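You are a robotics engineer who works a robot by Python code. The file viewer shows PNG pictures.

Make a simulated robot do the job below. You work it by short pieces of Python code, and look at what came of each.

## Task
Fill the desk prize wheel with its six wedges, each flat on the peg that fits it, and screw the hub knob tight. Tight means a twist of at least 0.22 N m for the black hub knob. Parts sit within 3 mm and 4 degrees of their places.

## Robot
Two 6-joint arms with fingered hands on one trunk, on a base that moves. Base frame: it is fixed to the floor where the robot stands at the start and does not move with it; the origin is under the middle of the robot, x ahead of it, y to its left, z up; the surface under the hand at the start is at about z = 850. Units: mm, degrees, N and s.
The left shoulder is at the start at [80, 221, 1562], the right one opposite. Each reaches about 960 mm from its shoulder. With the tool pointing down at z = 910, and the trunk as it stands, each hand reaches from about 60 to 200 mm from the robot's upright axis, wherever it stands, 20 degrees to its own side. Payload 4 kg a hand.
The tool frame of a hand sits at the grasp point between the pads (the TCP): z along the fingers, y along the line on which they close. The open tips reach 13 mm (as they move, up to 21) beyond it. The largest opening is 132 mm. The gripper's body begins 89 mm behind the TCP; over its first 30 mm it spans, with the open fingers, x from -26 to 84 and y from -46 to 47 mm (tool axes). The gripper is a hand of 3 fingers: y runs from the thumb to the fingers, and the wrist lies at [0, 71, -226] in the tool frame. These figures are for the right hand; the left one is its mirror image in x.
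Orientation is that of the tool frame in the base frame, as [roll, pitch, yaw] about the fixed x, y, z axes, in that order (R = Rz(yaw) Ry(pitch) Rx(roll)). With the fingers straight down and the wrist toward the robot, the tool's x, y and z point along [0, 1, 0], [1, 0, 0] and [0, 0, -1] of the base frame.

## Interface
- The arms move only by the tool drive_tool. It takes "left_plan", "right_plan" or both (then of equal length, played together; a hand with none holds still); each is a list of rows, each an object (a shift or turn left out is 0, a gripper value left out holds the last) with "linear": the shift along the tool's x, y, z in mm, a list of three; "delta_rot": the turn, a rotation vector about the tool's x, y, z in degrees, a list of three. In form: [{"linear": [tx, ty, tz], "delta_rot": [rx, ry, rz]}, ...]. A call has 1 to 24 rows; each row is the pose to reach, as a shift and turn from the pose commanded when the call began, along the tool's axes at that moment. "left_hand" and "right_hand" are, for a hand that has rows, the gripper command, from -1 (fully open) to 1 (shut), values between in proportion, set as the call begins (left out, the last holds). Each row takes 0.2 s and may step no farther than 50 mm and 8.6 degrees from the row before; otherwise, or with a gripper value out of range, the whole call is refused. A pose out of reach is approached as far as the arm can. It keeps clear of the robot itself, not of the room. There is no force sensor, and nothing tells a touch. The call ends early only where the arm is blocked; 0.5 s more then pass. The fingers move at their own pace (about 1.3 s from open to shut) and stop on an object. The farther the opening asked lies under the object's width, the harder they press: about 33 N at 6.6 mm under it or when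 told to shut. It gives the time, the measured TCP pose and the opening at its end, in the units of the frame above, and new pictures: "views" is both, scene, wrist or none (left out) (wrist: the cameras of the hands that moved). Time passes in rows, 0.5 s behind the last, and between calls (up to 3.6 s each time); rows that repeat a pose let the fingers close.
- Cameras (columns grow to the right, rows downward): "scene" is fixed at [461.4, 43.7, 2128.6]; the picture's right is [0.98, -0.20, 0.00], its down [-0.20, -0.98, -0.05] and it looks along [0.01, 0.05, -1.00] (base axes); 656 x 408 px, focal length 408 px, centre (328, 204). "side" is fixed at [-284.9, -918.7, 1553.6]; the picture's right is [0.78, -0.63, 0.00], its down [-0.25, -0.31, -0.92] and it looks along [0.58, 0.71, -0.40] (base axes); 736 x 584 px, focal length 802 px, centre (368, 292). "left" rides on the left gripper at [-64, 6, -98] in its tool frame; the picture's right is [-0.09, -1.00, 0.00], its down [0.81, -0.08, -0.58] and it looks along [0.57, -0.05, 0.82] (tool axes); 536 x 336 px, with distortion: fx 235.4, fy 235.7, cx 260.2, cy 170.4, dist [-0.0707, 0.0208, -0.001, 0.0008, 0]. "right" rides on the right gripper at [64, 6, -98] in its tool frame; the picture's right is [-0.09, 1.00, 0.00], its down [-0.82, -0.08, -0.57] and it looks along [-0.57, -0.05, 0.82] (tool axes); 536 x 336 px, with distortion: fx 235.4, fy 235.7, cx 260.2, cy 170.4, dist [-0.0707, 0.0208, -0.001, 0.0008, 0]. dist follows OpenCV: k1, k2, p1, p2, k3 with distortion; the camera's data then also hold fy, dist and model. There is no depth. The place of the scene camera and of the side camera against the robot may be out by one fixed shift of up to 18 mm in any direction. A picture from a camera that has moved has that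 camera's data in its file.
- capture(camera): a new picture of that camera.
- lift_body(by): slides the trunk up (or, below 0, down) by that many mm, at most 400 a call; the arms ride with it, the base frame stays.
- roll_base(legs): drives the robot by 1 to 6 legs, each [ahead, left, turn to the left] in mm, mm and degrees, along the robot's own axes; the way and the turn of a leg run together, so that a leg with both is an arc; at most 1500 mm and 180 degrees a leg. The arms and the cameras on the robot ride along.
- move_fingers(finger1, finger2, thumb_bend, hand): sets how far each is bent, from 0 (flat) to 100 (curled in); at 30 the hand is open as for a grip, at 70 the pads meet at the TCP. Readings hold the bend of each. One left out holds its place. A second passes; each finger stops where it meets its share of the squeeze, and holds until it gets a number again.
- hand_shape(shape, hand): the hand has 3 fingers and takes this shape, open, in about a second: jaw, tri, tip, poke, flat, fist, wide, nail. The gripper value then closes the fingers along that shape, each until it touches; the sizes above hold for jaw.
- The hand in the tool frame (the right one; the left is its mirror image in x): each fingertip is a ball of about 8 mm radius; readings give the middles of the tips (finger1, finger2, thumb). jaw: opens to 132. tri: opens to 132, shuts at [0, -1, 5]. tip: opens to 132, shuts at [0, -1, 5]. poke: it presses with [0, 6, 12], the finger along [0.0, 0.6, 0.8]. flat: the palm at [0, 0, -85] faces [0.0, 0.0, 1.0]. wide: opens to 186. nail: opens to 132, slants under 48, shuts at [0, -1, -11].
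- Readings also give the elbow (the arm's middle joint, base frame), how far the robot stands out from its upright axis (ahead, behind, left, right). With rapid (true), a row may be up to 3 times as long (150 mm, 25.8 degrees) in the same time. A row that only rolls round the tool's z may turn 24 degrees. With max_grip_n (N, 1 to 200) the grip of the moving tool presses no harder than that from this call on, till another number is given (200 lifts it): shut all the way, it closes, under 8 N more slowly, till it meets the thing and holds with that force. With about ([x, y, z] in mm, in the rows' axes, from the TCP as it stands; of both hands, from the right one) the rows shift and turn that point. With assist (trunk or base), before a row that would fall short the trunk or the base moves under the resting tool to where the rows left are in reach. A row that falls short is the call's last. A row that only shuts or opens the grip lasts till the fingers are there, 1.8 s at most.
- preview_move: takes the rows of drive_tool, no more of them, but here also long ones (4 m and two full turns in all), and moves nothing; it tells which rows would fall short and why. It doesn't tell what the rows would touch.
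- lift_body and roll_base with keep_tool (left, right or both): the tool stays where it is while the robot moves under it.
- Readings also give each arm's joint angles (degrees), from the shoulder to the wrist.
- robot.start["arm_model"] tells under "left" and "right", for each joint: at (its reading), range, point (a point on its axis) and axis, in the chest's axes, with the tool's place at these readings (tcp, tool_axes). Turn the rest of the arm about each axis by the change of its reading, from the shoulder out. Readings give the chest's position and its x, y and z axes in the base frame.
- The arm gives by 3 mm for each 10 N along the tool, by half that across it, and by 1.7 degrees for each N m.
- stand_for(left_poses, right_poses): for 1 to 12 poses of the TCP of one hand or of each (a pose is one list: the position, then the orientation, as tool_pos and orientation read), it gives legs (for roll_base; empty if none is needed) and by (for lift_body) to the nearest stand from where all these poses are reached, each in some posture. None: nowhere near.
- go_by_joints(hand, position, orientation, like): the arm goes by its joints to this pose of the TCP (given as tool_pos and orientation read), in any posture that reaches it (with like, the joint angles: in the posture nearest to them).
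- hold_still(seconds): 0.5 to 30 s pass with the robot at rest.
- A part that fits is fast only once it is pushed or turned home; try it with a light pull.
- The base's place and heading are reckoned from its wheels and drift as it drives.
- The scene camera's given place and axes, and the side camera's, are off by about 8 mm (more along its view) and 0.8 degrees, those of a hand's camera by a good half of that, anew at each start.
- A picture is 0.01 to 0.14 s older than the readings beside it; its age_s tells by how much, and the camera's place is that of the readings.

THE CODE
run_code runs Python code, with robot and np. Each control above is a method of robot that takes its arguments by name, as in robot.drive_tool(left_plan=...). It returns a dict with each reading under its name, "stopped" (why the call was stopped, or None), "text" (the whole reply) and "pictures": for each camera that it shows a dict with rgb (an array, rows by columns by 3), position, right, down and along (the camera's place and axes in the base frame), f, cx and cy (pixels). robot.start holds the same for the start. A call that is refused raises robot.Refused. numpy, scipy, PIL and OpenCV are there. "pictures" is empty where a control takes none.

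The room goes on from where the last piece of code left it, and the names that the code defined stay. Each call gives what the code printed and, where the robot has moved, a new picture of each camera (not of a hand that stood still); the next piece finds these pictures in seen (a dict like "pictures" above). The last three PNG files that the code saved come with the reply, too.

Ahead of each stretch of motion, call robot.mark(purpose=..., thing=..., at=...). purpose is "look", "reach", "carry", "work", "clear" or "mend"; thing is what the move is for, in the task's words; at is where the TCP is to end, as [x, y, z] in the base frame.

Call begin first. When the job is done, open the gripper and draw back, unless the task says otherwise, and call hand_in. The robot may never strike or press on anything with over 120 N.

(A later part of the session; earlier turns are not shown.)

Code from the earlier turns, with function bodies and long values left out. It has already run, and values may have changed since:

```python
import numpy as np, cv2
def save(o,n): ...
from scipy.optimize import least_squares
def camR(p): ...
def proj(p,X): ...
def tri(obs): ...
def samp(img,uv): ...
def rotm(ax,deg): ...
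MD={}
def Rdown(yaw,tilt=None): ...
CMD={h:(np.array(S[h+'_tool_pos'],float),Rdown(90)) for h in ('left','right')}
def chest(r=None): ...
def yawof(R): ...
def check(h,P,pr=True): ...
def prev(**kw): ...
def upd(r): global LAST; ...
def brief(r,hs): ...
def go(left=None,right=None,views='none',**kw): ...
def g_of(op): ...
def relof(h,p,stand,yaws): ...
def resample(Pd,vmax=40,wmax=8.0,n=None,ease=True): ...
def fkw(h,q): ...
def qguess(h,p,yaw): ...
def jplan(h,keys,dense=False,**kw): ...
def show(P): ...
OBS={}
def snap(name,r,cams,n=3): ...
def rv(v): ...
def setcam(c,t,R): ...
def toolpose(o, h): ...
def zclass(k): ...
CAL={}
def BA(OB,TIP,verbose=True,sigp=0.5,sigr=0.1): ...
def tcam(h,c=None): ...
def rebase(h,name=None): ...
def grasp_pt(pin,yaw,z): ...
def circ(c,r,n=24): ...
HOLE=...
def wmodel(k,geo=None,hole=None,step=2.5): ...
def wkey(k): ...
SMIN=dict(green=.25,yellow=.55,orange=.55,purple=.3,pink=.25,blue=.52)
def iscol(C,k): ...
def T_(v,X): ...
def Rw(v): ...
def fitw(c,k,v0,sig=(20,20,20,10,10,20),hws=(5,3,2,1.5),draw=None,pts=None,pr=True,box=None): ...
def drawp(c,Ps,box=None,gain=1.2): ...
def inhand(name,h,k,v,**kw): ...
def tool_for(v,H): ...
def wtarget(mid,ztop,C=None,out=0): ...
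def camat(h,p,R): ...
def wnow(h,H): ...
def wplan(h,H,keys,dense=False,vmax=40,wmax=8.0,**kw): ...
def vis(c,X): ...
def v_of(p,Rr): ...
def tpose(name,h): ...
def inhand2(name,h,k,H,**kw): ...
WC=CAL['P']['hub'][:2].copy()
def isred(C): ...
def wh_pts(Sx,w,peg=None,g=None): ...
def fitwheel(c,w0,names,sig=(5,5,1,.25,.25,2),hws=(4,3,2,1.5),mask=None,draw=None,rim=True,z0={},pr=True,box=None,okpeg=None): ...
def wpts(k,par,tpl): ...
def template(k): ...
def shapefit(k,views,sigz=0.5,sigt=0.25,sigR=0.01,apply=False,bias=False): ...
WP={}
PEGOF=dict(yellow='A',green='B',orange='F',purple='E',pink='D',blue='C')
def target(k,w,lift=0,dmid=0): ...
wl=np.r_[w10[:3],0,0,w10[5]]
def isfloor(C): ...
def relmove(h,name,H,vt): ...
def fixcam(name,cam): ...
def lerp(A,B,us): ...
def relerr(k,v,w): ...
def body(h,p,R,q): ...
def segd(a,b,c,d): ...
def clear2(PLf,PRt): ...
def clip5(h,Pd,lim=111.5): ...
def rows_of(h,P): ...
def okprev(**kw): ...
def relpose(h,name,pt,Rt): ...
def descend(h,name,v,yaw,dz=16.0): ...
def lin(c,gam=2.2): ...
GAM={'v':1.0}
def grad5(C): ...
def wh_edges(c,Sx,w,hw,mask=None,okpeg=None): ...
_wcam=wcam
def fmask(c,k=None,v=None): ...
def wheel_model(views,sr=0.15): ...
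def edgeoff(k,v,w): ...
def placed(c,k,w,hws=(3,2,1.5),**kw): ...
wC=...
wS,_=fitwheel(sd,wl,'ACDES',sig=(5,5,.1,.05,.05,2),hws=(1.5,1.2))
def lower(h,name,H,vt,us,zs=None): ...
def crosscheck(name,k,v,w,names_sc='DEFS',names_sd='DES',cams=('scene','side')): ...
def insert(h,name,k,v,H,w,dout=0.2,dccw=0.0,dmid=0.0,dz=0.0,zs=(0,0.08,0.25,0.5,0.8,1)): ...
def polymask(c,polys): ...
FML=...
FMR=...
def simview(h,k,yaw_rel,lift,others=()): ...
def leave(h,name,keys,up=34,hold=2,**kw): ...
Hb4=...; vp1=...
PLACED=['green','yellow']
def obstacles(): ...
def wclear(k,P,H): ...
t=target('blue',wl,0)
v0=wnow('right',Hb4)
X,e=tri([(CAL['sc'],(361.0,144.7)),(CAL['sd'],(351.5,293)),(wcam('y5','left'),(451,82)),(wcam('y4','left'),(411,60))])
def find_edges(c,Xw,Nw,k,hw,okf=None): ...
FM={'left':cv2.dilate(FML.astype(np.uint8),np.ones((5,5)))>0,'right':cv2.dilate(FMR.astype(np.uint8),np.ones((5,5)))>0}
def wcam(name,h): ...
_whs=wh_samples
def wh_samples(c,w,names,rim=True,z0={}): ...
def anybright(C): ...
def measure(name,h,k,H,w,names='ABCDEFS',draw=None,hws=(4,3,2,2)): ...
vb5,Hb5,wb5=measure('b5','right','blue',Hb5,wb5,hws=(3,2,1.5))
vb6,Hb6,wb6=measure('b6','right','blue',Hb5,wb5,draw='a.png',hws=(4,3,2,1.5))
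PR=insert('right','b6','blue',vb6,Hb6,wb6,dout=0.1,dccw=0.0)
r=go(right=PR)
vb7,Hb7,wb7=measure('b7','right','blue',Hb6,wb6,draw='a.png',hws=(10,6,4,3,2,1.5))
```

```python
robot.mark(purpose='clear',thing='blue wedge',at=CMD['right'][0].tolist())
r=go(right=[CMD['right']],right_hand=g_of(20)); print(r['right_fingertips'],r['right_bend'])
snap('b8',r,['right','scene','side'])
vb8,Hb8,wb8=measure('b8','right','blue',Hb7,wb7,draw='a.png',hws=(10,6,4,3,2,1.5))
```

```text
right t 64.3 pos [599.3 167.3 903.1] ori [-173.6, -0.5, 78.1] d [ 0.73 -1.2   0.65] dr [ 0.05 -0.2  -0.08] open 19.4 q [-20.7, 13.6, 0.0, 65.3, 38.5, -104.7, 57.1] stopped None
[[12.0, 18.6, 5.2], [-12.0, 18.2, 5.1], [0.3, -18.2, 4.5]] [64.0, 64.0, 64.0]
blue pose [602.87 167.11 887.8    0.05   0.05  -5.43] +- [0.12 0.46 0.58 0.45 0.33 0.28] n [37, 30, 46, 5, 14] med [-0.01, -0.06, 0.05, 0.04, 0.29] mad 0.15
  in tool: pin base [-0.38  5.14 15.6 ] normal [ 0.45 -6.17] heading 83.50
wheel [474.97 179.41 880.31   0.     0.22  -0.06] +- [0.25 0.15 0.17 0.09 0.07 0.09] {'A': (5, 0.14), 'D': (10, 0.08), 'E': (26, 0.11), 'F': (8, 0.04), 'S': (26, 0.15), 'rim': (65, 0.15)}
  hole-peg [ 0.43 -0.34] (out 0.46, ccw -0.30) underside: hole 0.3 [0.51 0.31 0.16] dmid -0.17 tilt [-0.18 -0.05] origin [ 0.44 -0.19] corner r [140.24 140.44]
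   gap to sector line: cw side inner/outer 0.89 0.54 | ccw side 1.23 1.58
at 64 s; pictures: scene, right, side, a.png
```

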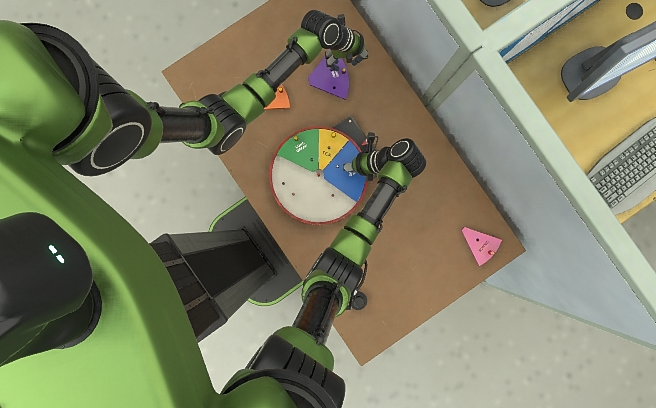

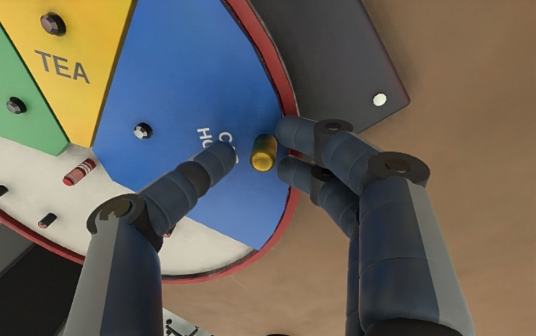

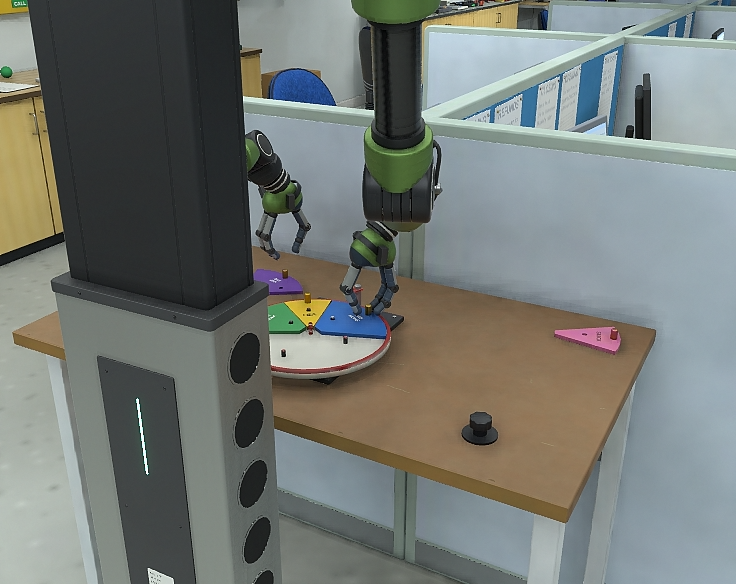

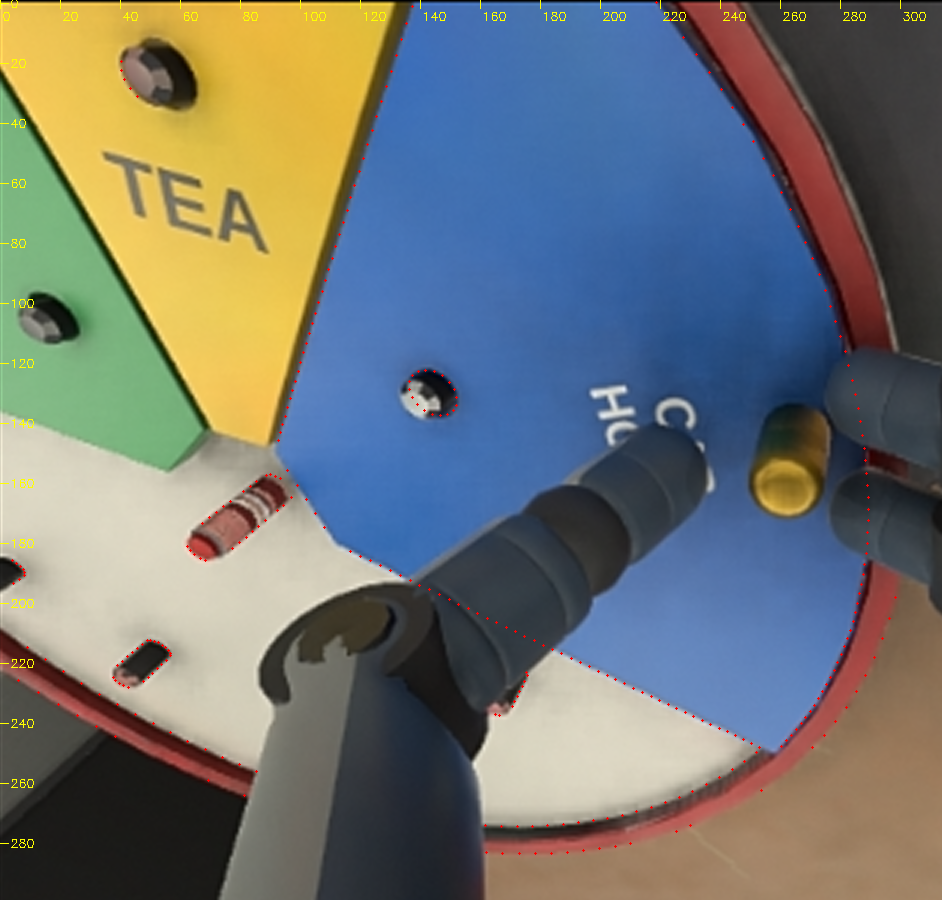

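```python
PLACED.append('blue')
def tiltout(h,p,yaw,t):
    c,A=chest(); sh=c+A@MD[h]['pt'][0]; v=np.array(p[:2])-sh[:2]; v/=np.linalg.norm(v); return (np.array(p,float),rotm([v[1],-v[0],0],t)@Rdown(yaw))
rebase('right','b8'); p0,R0=CMD['right']; GK=grasp_pt(WP['pink'],-116,925)
print(qguess('right',GK,-116),qguess('right',GK-[0,0,50],-116),qguess('right',np.r_[target('pink',wl)[:2],940],-116-16.7))
Pd=jplan('right',[(p0+[3,0,34],rotm([0,0,1],2)@R0),tiltout('right',(735,165,955),128,14),tiltout('right',(850,20,950),190,2),(GK,Rdown(-116))],dense=True)
PR=resample(clip5('right',Pd),wmax=8.4); show(PR); check('right',PR); clear2([CMD['left']],PR); print(okprev(right=PR))
```

```text
[  18.67   23.77   55.84  -26.84  -47.21 -136.51] [  18.67   28.91   38.39  -33.8   -36.55 -127.21] [ -46.43  -12.75  102.75  -37.71 -104.47  -72.37]
601,168,925 y79 t6 | 621,170,937 y84 t3 | 647,174,939 y91 t4 | 671,176,941 y98 t8 | 693,177,945 y106 t11 | 714,177,949 y114 t14 | 731,174,953 y122 t15 | 745,167,954 y130 t16 | 760,154,954 y138 t15 | 776,135,954 y146 t14 | 793,114,953 y154 t12 | 811,92,953 y162 t11 | 826,70,953 y170 t9 | 839,47,952 y178 t6 | 847,27,951 y-173 t3 | 852,11,948 y-165 t0 | 860,-8,945 y-158 t3 | 871,-31,942 y-149 t5 | 885,-58,938 y-141 t5 | 901,-87,934 y-133 t5 | 918,-118,929 y-125 t4 | 934,-146,926 y-118 t1 | 941,-158,925 y-116 t0
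right 23 rows; qmin [ -21.   14.   56.  -38. -112. -137.] qmax [ 19.  26.  71.  39. -47.  59.] err 0.0 tilt 16.0 end [  19.   24.   56.  -27.  -47. -137.] dq [ 4.  1.  4.  7.  9. 10.]
arm gap [169, 168, 168, 170, 174, 181, 191, 205, 225, 249, 275, 289, 295, 299, 301, 302, 302, 302, 302, 302, 302, 302, 302] max u (partition at 660) 577
True
at 64 s; pictures: scene, side
```

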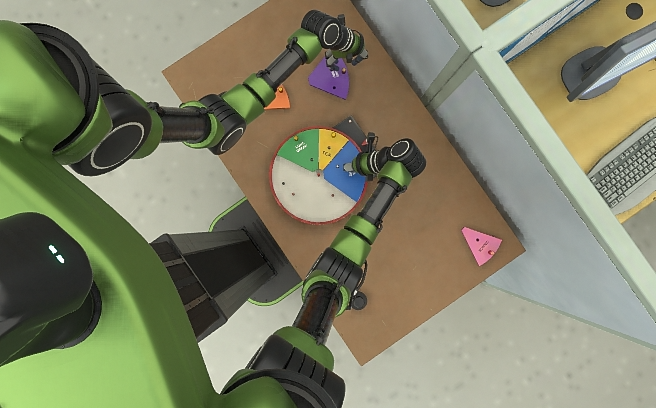

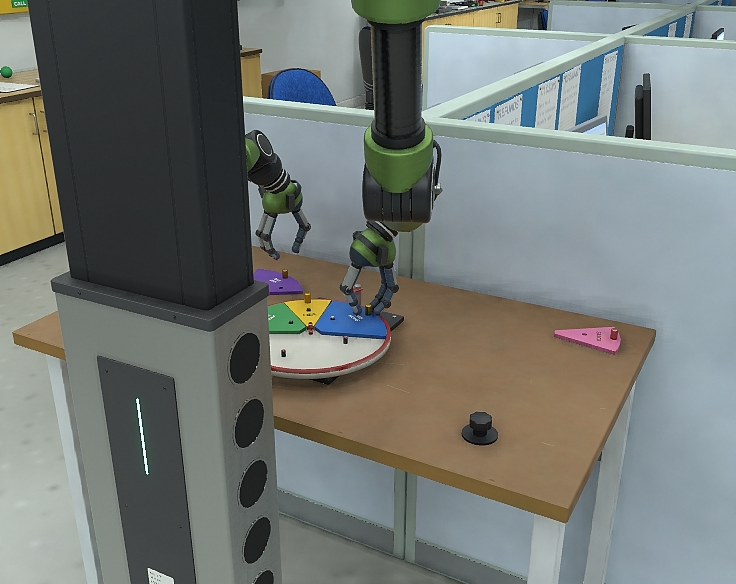

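```python
robot.mark(purpose='reach',thing='pink wedge',at=GK.tolist())
r=go(right=PR,right_hand=g_of(36)); snap('k1',r,['right','left','scene','side'])
vk1,_=fitw(wcam('k1','right'),'pink',WP['pink'],sig=(9,9,1.5,.3,.3,5),hws=(8,6,4,3,2,1.5),draw='a.png')
print(shapefit('pink',[(wcam('k1','right'),vk1)],sigz=2))
vp1,_=fitw(wcam('k1','left'),'purple',vp1,sig=(9,9,1.5,.3,.3,5),hws=(3,2,2))
for h,v in(('left',vp1),('right',vk1)):
    p,R=tpose('k1',h); print(h,R.T@(v[:3]-p))
sc=fixcam('k1','scene'); sc['gam']=1.4; wC,_=fitwheel(sc,wC,'DEFS',sig=(.5,.5,.1,.05,.05,1),hws=(1.5,1.2))
for k in PLACED: placed(sc,k,wC,hws=(1.5,1.2),pr=False)
```

```text
right t 70.1 pos [ 942.4 -159.6  922.7] ori [-180.0, 0.0, -115.9] d [ 1.29 -1.07 -2.3 ] dr [-0.  -0.   0.1] open 34.6 q [18.8, 23.4, 0.0, 55.8, -26.8, -46.5, -136.4] stopped None
pink pose [ 937.88 -158.56  858.11   -0.01    0.02  -53.53] +- [0.08 0.13 0.38 0.29 0.3  0.15] n [18, 32, 37, 0, 0] med [-0.01, 0.0, -0.01, None, None] mad 0.07
pink w,hr,ha,ri,R,hrad,bias [ 45.13  74.3    2.8   19.3  140.     4.85   0.  ] +- [0.41 3.   3.   1.   0.01 1.   0.  ] n [87]
(array([ 45.13,  74.3 ,   2.8 ,  19.3 , 140.  ,   4.85,   0.  ]), array([[ 937.97, -158.46,  857.7 ,   -0.  ,    0.02,  -53.49]]))
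purple pose [619.62 480.62 857.19  -0.1   -0.12   2.88] +- [0.07 0.16 0.37 0.31 0.21 0.11] n [36, 15, 56, 5, 4] med [0.01, -0.07, 0.03, 0.02, 1.76] mad 0.08
left [ 1.57  1.35 67.41]
right [ 1.37  3.86 64.78]
wheel [475.06 179.85 880.65  -0.     0.01   0.16] +- [0.22 0.28 0.1  0.05 0.05 0.27] {'D': (26, 0.12), 'E': (26, 0.17), 'F': (26, 0.09), 'S': (30, 0.14), 'rim': (178, 0.16)}
  hole-peg [-0.5  -0.17] (out 0.01, ccw 0.53) underside: hole 0.0 [0.   0.01 0.  ] dmid -0.75 tilt [-0. -0.] origin [-1.11 -0.29] corner r [140.69 139.47]
   gap to sector line: cw side inner/outer 1.52 -0.05 | ccw side 0.09 1.66
  hole-peg [-0.01 -0.24] (out -0.21, ccw -0.12) underside: hole 0.0 [0. 0. 0.] dmid 0.24 tilt [ 0. -0.] origin [ 0.3  -0.44] corner r [139.63 139.96]
   gap to sector line: cw side inner/outer 0.30 0.81 | ccw side 1.05 0.54
  hole-peg [ 0.08 -1.3 ] (out 0.20, ccw -1.29) underside: hole -0.0 [-0.02 -0.   -0.01] dmid -0.48 tilt [0.   0.01] origin [ 0.01 -0.81] corner r [139.53 140.62]
   gap to sector line: cw side inner/outer 0.05 -0.97 | ccw side 1.57 2.59
at 70 s; pictures: scene, right, side, a.png
```

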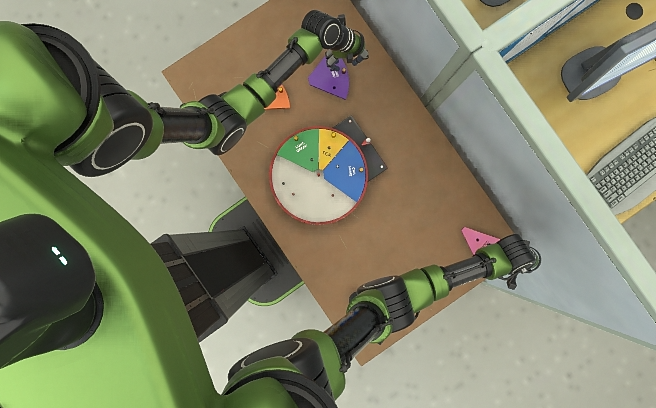

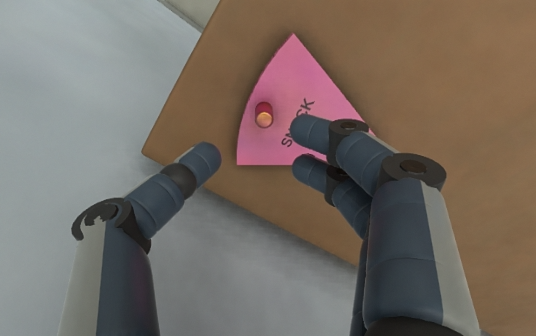

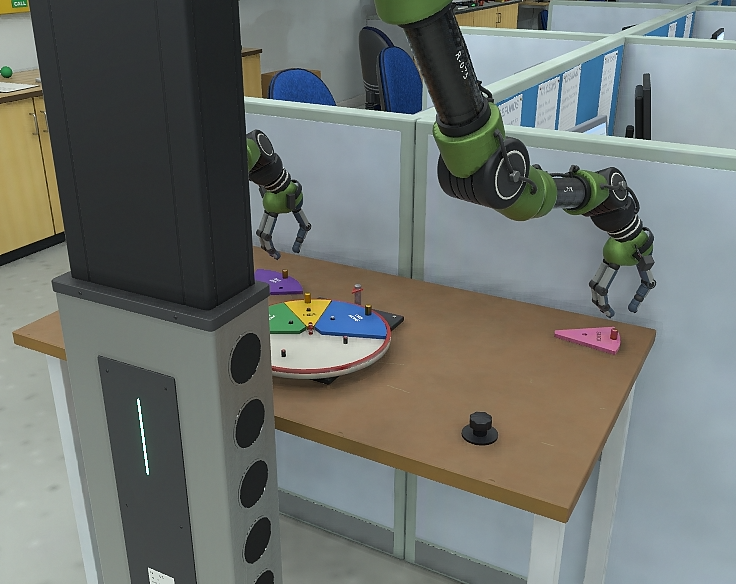

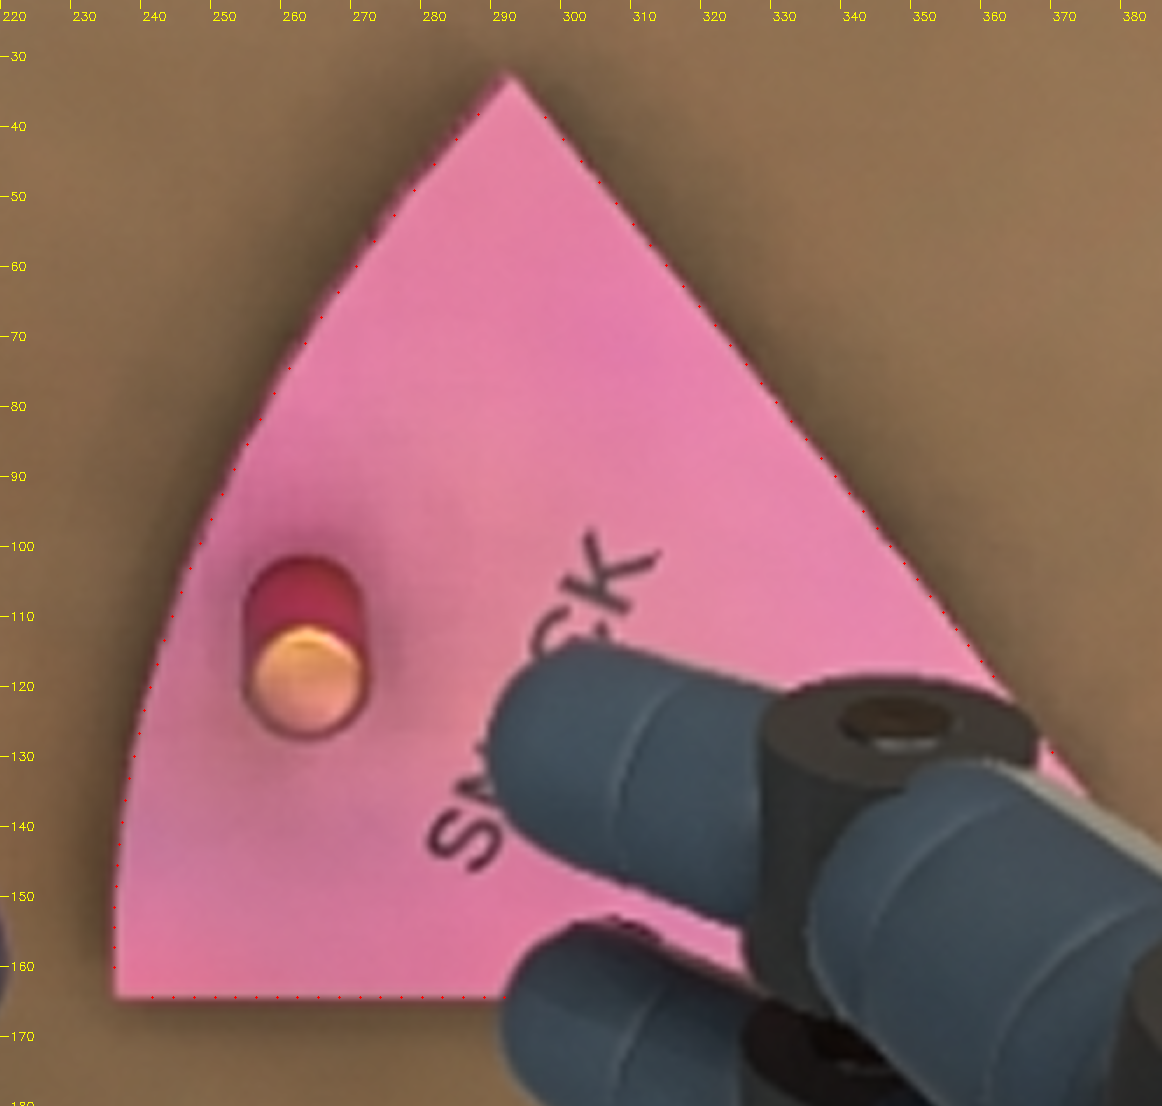

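```python
PLf=descend('left','k1',vp1,-95); PR=descend('right','k1',vk1,-116); check('right',PR)
robot.mark(purpose='reach',thing='pink wedge (right hand) and purple wedge (left hand)',at=PR[-1][0].tolist())
r=go(left=PLf,right=PR); snap('k2',r,['left','right'])
vp2,Hp2=inhand('k2','left','purple',vp1,sig=(9,9,3,.3,.3,5),hws=(6,4,3,2,2))
vk2,Hk2=inhand('k2','right','pink',vk1,sig=(9,9,3,.3,.3,5),hws=(6,4,3,2,1.5))
good=all(np.abs(H[0]-[0,2.8,16]).max()<1.6 for H in(Hp2,Hk2)); print(good)
if good:
    r=go(left=[CMD['left']]*5,right=[CMD['right']]*5,left_hand=g_of(2.3),right_hand=g_of(2.3),max_grip_n=10)
    for h in('left','right'): print(r[h+'_fingertips'],r[h+'_bend'])
    snap('k3',r,['left','right'])
    vp3,Hp3=inhand2('k3','left','purple',Hp2,hws=(6,4,3,2,2))
    vk3,Hk3=inhand2('k3','right','pink',Hk2,hws=(6,4,3,2,1.5))
```

```text
right 5 rows; qmin [  18.   24.   41.  -33.  -46. -135.] qmax [  18.   28.   54.  -28.  -38. -128.] err 0.0 tilt 0.1 end [  18.   28.   41.  -33.  -38. -128.] dq [0. 1. 5. 2. 3. 3.]
left t 71.7 pos [623.1 480.2 873.6] ori [-179.8, -0.1, -94.8] d [ 1.9  -1.43  0.  ] dr [-0.2   0.17  0.42] open 36.2 q [11.4, 12.7, 0.0, 62.6, 34.0, -47.6, 123.2] stopped None
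right t 71.7 pos [ 938.7 -159.9  874.2] ori [179.9, 0.0, -116.0] d [-0.73 -0.73 -2.03] dr [0.12 0.12 0.1 ] open 34.6 q [18.8, 27.9, 0.0, 39.6, -33.5, -36.4, -127.4] stopped None
purple pose [619.54 480.09 856.76  -0.18  -0.12   2.88] +- [0.06 0.17 0.3  0.28 0.17 0.1 ] n [35, 19, 55, 5, 11] med [0.01, -0.07, 0.01, -0.02, 0.03] mad 0.11
  in tool: pin base [ 0.23  3.23 16.1 ] normal [-0.05  0.05] heading -97.70
pink pose [ 937.45 -158.59  859.04   -0.01    0.03  -53.61] +- [0.07 0.11 0.31 0.26 0.26 0.14] n [28, 18, 37, 0, 0] med [0.01, -0.0, 0.02, None, None] mad 0.06
  in tool: pin base [ 0.06  1.49 14.69] normal [-0.08  0.09] heading -62.39
True
left t 74.8 pos [623.1 480.1 873.3] ori [-179.8, -0.1, -94.8] d [ 1.9  -1.53 -0.3 ] dr [-0.2   0.17  0.42] open 3.0 q [11.4, 12.7, 0.0, 62.6, 34.0, -47.7, 123.2] stopped None
right t 74.8 pos [ 938.9 -159.4  873.9] ori [-180.0, 0.0, -116.0] d [-0.53 -0.23 -2.33] dr [0.08 0.03 0.1 ] open 1.8 q [18.8, 27.9, 0.0, 39.4, -33.6, -36.3, -127.3] stopped None
[[-11.6, 8.0, 5.3], [12.4, 4.9, 3.9], [-0.3, -10.3, 2.4]] [70.0, 71.0, 68.0]
[[11.9, 10.1, 4.4], [-11.1, 9.9, 5.2], [0.1, -6.7, 2.7]] [69.0, 69.0, 71.0]
purple pose [620.94 480.08 857.88  -0.53  -0.63   2.58] +- [0.07 0.45 0.84 0.77 0.39 0.21] n [35, 20, 44, 5, 0] med [0.02, -0.08, 0.05, 0.08, None] mad 0.11
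  in tool: pin base [ 0.03  1.81 14.73] normal [-0.36  0.62] heading -97.41
pink pose [ 934.33 -156.88  859.72    0.15   -1.41  -54.21] +- [0.18 0.25 1.01 0.95 0.61 0.13] n [15, 37, 20, 2, 0] med [-0.01, 0.01, -0.03, 0.07, None] mad 0.09
  in tool: pin base [ 0.45  5.1  13.76] normal [0.7  1.26] heading -61.77
at 75 s; pictures: scene, right, left, side
```

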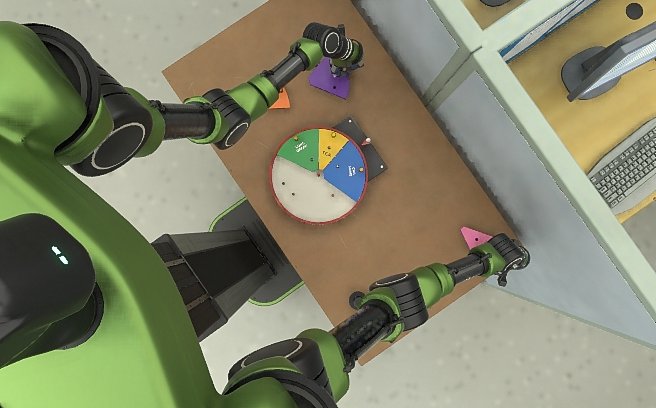

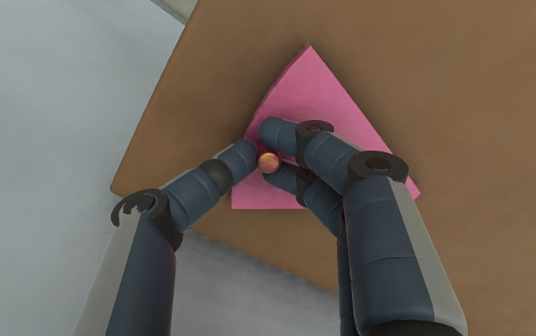

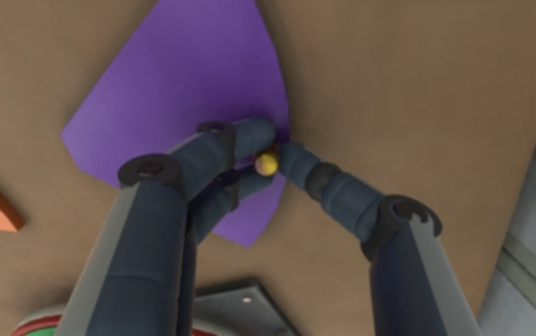

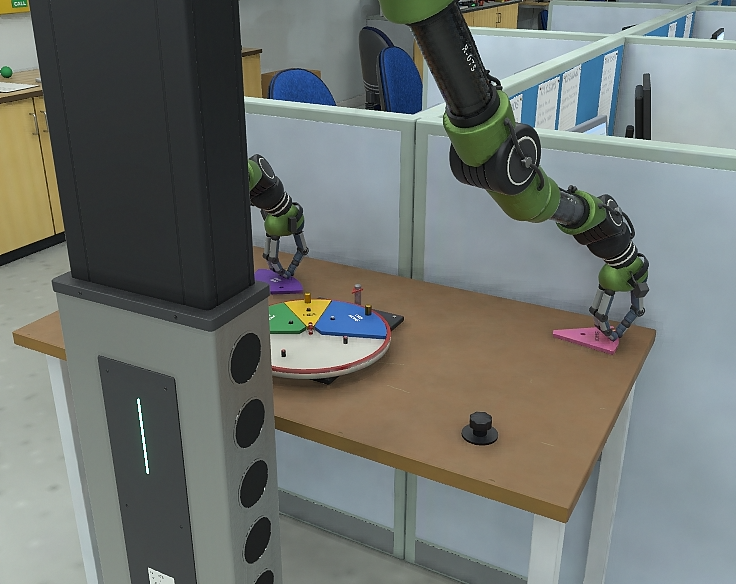

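```python
c=wcam('k2','left'); print(shapefit('purple',[(c,vp2)],sigz=2)[0]); save(drawp(c,[proj(c,T_(vp2,wmodel('purple')[0]))],box=(150,150,280,260),gain=1.6),'b.png')
rebase('right','k3'); t=target('pink',wl,0); v0=wnow('right',Hk3)
PR=wplan('right',Hk3,[[v0[0]-8,v0[1]+4,890,0,0,v0[5]],[850,-112,925,0,0,-57],[610,12,932,0,0,-66.5],t+[0,0,34,0,0,0]]); show(PR); check('right',PR); wclear('pink',PR,Hk3); clear2([CMD['left']],PR)
if okprev(right=PR):
    robot.mark(purpose='carry',thing='pink wedge',at=tool_for(t,Hk3)[0].tolist())
    r=go(right=PR); print(r['right_fingertips']); snap('k4',r,['right','scene','side'])
    vk4,Hk4,wk4=measure('k4','right','pink',Hk3,wl,draw='a.png',hws=(12,8,5,3,2,1.5)); crosscheck('k4','pink',vk4,wk4,'EFS','ES')
```

```text
purple w,hr,ha,ri,R,hrad,bias [ 75.27  95.06 -25.29  19.28 140.     5.15  -0.  ] +- [0.23 0.44 0.19 0.49 0.01 0.32 0.  ] n [125]
[ 75.27  95.06 -25.29  19.28 140.     5.15  -0.  ]
935,-156,894 y-115 t1 | 911,-143,921 y-116 t1 | 878,-126,934 y-117 t1 | 843,-108,939 y-119 t1 | 809,-90,941 y-120 t1 | 774,-72,942 y-121 t1 | 739,-54,943 y-123 t1 | 703,-36,944 y-124 t1 | 668,-18,945 y-126 t1 | 633,0,945 y-127 t1 | 598,17,945 y-128 t1 | 563,34,942 y-130 t1 | 534,49,937 y-131 t1 | 521,56,935 y-132 t1
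right 14 rows; qmin [ -45.  -13.   48.  -39. -103. -135.] qmax [ 18.  26. 104. -27. -43. -74.] err 0.0 tilt 1.4 end [ -45.  -13.  102.  -37. -103.  -74.] dq [ 7.  6. 15.  4.  9.  7.]
[(99, ''), (99, ''), (99, ''), (99, ''), (99, ''), (99, ''), (96, 'rim330'), (59, 'rim330'), (36, 'rim330'), (36, 'rim340'), (36, 'rim330'), (28, 'D'), (24, 'D'), (14, 'S')]
arm gap [302, 302, 302, 302, 302, 302, 302, 302, 295, 263, 228, 192, 162, 149] max u (partition at 660) 572
right t 78.7 pos [521.7  56.5 936.6] ori [178.9, -0.9, -132.1] d [-0.18  0.47  0.81] dr [-0.25  0.02  0.09] open 2.2 q [-45.0, -13.0, 0.0, 102.0, -36.8, -102.7, -73.5] stopped None
[[11.9, 10.1, 4.4], [-11.1, 9.9, 5.2], [0.1, -5.6, 2.8]]
pink pose [517.23  60.16 921.85  -2.96  -1.78 -69.83] +- [0.16 0.21 0.8  0.66 0.72 0.2 ] n [15, 35, 21, 2, 0] med [0.02, 0.06, -0.04, -0.33, None] mad 0.17
  in tool: pin base [-0.01  4.8  14.73] normal [-0.14  4.41] heading -62.26
wheel [475.58 179.97 880.4    0.06  -0.05   0.02] +- [0.16 0.19 0.25 0.19 0.17 0.25] {'B': (1, 1.12), 'E': (26, 0.17), 'S': (5, 0.11), 'rim': (40, 0.18)}
  hole-peg [-2.07  0.35] (out -1.04, ccw -1.83) underside: hole 30.9 [34.67 33.59 27.53] dmid 0.34 tilt [-1.73  3.02] origin [-2.34  0.18] corner r [138.06 139.74]
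   gap to sector line: cw side inner/outer -1.49 -0.85 | ccw side 2.23 1.44
scene turn 0.12  hole-peg [-2.07  0.35] (out -1.04, ccw -1.83) underside: hole 30.9 [34.67 33.59 27.53] dmid 0.34 tilt [-1.73  3.02] origin [-2.34  0.18] corner r [138.06 139.74]
side turn -0.00  hole-peg [-2.33  1.07] (out -1.79, ccw -1.83) underside: hole 30.3 [34.54 33.77 26.45] dmid 0.21 tilt [-1.75  3.6 ] origin [-2.43  0.91] corner r [137.39 138.94]
at 79 s; pictures: scene, right, side, b.png, a.png
```

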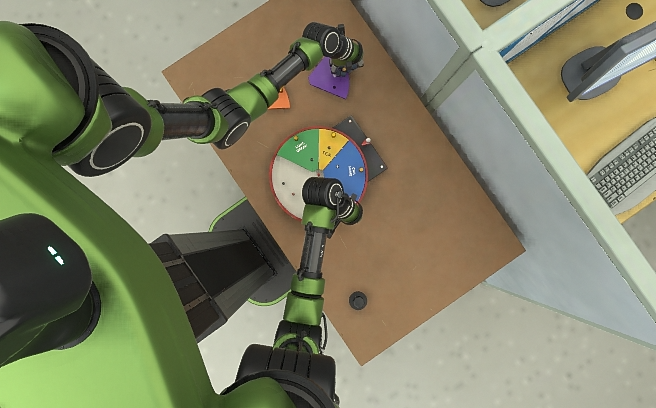

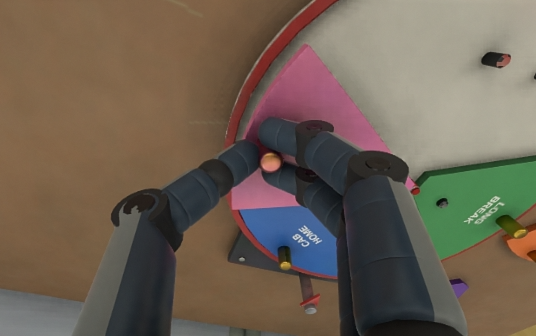

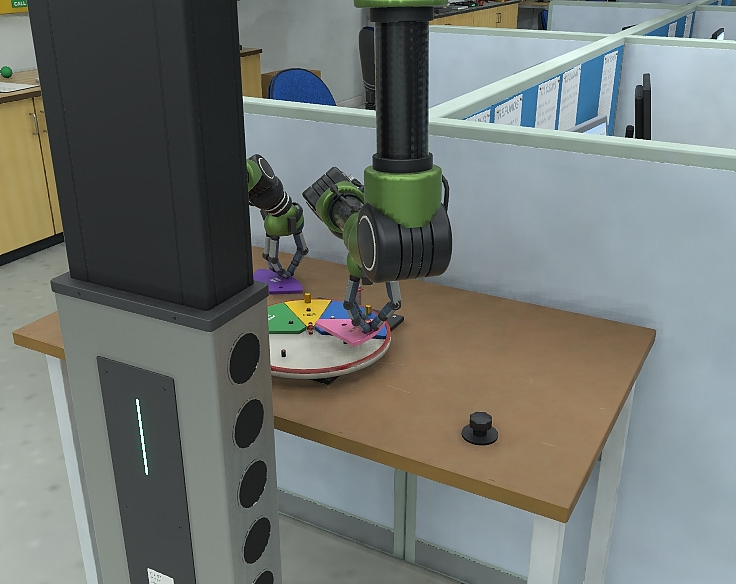

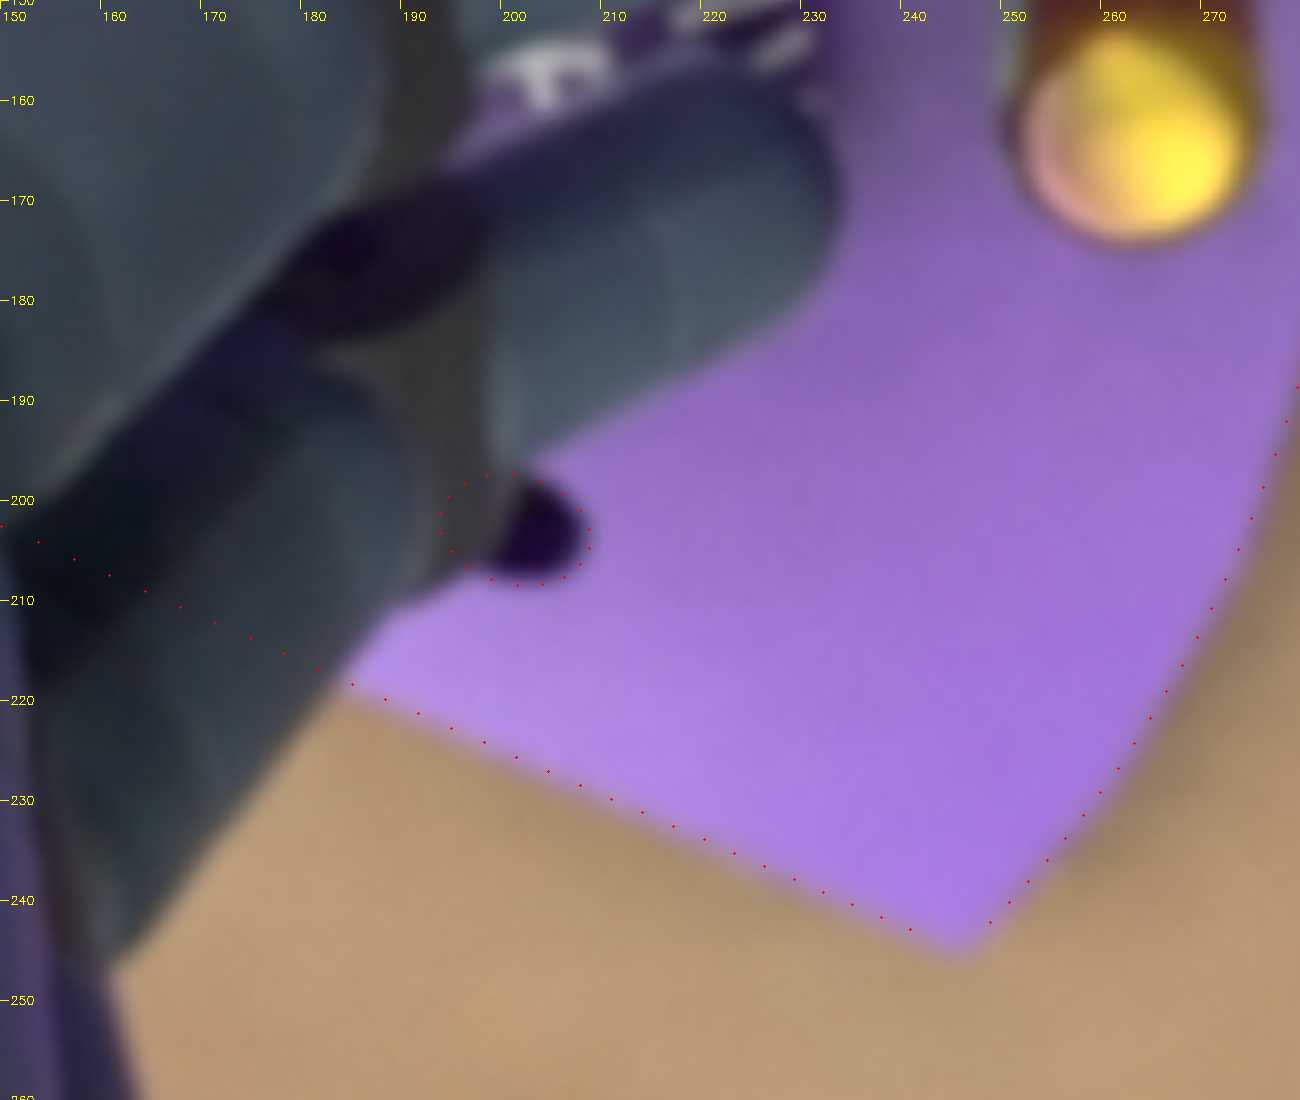

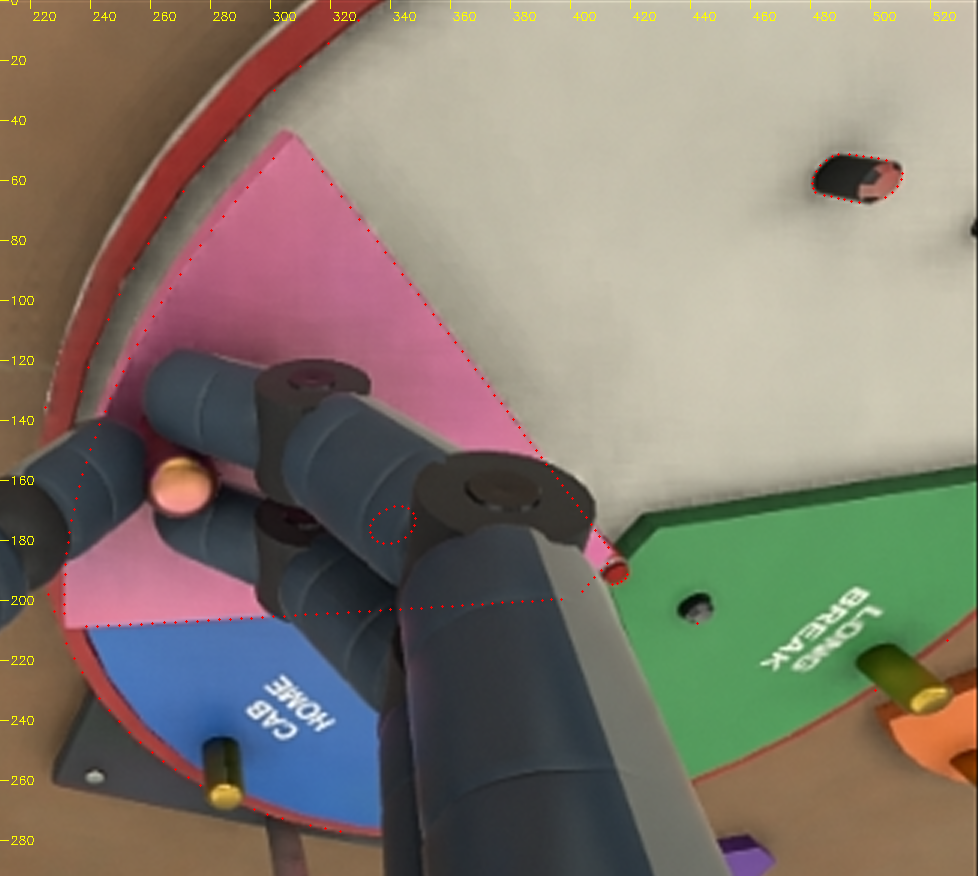

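```python
HOLE['purple']=[95.2,-25.2]
def v_in(v,w): return v_of((v[:3]-w[:3])@Rw(w),Rw(w).T@Rw(v))
def v_out(u,w): return v_of(w[:3]+Rw(w)@u[:3],Rw(w)@Rw(u))
def joint(name,h,k,v,w,cams={'side':'ES'},draw=None):
    CW=[(wcam(name,h),w,0.15)]
    for cam,names in cams.items():
        c=fixcam(name,cam); c['gam']=1.4
        ww,_=fitwheel(c,wS if cam=='side' else wC,names,sig=(.3,.3,.1,.05,.05,.3),hws=(1.5,1.2),pr=False); CW.append((c,ww,0.4))
    u=v_in(v,w); X,N,Lb=wmodel(k); x=np.r_[u,np.zeros(3*len(CW))]; x0=x.copy()
    for it in range(3):
        D=[]
        for i,(c,ww,s_) in enumerate(CW):
            vv=v_out(x[:6],ww); vv[:3]+=x[6+3*i:9+3*i]; E,n,ok=find_edges(c,T_(vv,X),N@Rw(vv).T,k,2 if i==0 else 1.2); D.append((E[ok],n[ok],ok))
        def f(x):
            r=[2*(x[:6]-x0[:6])/[4,4,4,3,3,3]]
            for i,((c,ww,s_),(E,n,ok)) in enumerate(zip(CW,D)):
                vv=v_out(x[:6],ww); vv[:3]+=x[6+3*i:9+3*i]
                r+=[((proj(c,T_(vv,X[ok]))-E)*n).sum(1)/0.3,2*x[6+3*i:9+3*i]/max(s_,0.25)]
            return np.concatenate(r)
        s=least_squares(f,x,loss='cauchy',f_scale=1.5); x=s.x
    sd=2*np.sqrt(np.diag(np.linalg.pinv(s.jac.T@s.jac)))[:6]
    v=v_out(x[:6],w); p,R=tpose(name,h); H=(R.T@(v[:3]-p),R.T@Rw(v))
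    print('joint',[int(d[2].sum()) for d in D],'+-',sd,'in tool',H[0],np.degrees(H[1][:2,2]),round(yawof(H[1]),2)); relerr(k,v,w); edgeoff(k,v,w)
    if draw: save(np.hstack([drawp(c,[proj(c,T_(v_out(x[:6],ww),X))],box=np.r_[proj(c,ww[:3])-[70,50],proj(c,ww[:3])+[70,50]].round(),gain=1) for c,ww,_ in CW[1:2]]),draw)
    return v,H
vk4,Hk4=joint('k4','right','pink',vk4,wk4)
PR=lower('right','k4',Hk4,target('pink',wk4,15),(0.6,0.95,1),(0.3,0.75,1)); check('right',PR)
r=go(right=PR); snap('k5',r,['right','scene','side'])
vk5,Hk5,wk5=measure('k5','right','pink',Hk4,wk4,draw='a.png',hws=(4,3,2,1.5)); vk5,Hk5=joint('k5','right','pink',vk5,wk5,draw='b.png')
```

```text
joint [72, 113] +- [0.28 0.33 0.36 0.19 0.3  0.12] in tool [ 0.03  4.95 14.5 ] [-0.34  5.1 ] -62.21
  hole-peg [-2.16  0.39] (out -1.10, ccw -1.90) underside: hole 30.4 [35.05 33.71 26.43] dmid 0.30 tilt [-2.1   3.63] origin [-2.36  0.18] corner r [137.93 139.66]
   gap to sector line: cw side inner/outer -1.53 -0.99 | ccw side 2.25 1.50
move [  2.45  -1.51 -19.66] [ 3.64  2.1  -0.32]
right 3 rows; qmin [ -43.  -14.  101.  -35. -100.  -74.] qmax [-41. -14. 103. -33. -97. -74.] err 0.0 tilt 5.3 end [-41. -14. 101. -33. -97. -74.] dq [2. 1. 1. 2. 3. 1.]
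right t 79.9 pos [524.   55.2 916.5] ori [174.7, 0.6, -132.6] d [-0.33  0.67  0.38] dr [ 0.05  0.02 -0.1 ] open 2.2 q [-41.6, -14.3, 0.0, 100.6, -33.3, -96.4, -72.9] stopped None
pink pose [518.54  59.98 902.79   0.47  -0.35 -70.41] +- [0.17 0.24 0.73 0.6  0.67 0.19] n [15, 35, 21, 2, 0] med [0.01, 0.01, -0.01, -0.56, None] mad 0.17
  in tool: pin base [ 0.22  4.97 14.72] normal [-0.01  5.25] heading -62.16
wheel [475.01 181.01 880.87   0.37  -0.06  -0.09] +- [0.14 0.18 0.24 0.33 0.17 0.27] {'E': (26, 0.12), 'S': (8, 0.1), 'rim': (34, 0.15)}
  hole-peg [ 0.4  -0.47] (out 0.58, ccw 0.22) underside: hole 15.2 [15.45 14.88 15.19] dmid -0.12 tilt [-0.29 -0.1 ] origin [ 0.64 -0.3 ] corner r [140.65 140.27]
   gap to sector line: cw side inner/outer 1.36 1.11 | ccw side 0.52 0.77
joint [72, 112] +- [0.25 0.29 0.33 0.19 0.29 0.11] in tool [ 0.2   5.04 14.8 ] [0.13 5.22] -62.14
  hole-peg [ 0.38 -0.4 ] (out 0.51, ccw 0.22) underside: hole 15.2 [15.48 14.7  15.3 ] dmid -0.14 tilt [-0.37 -0.22] origin [ 0.65 -0.21] corner r [140.59 140.18]
   gap to sector line: cw side inner/outer 1.36 1.05 | ccw side 0.46 0.77
at 80 s; pictures: scene, right, side, a.png, b.png
```

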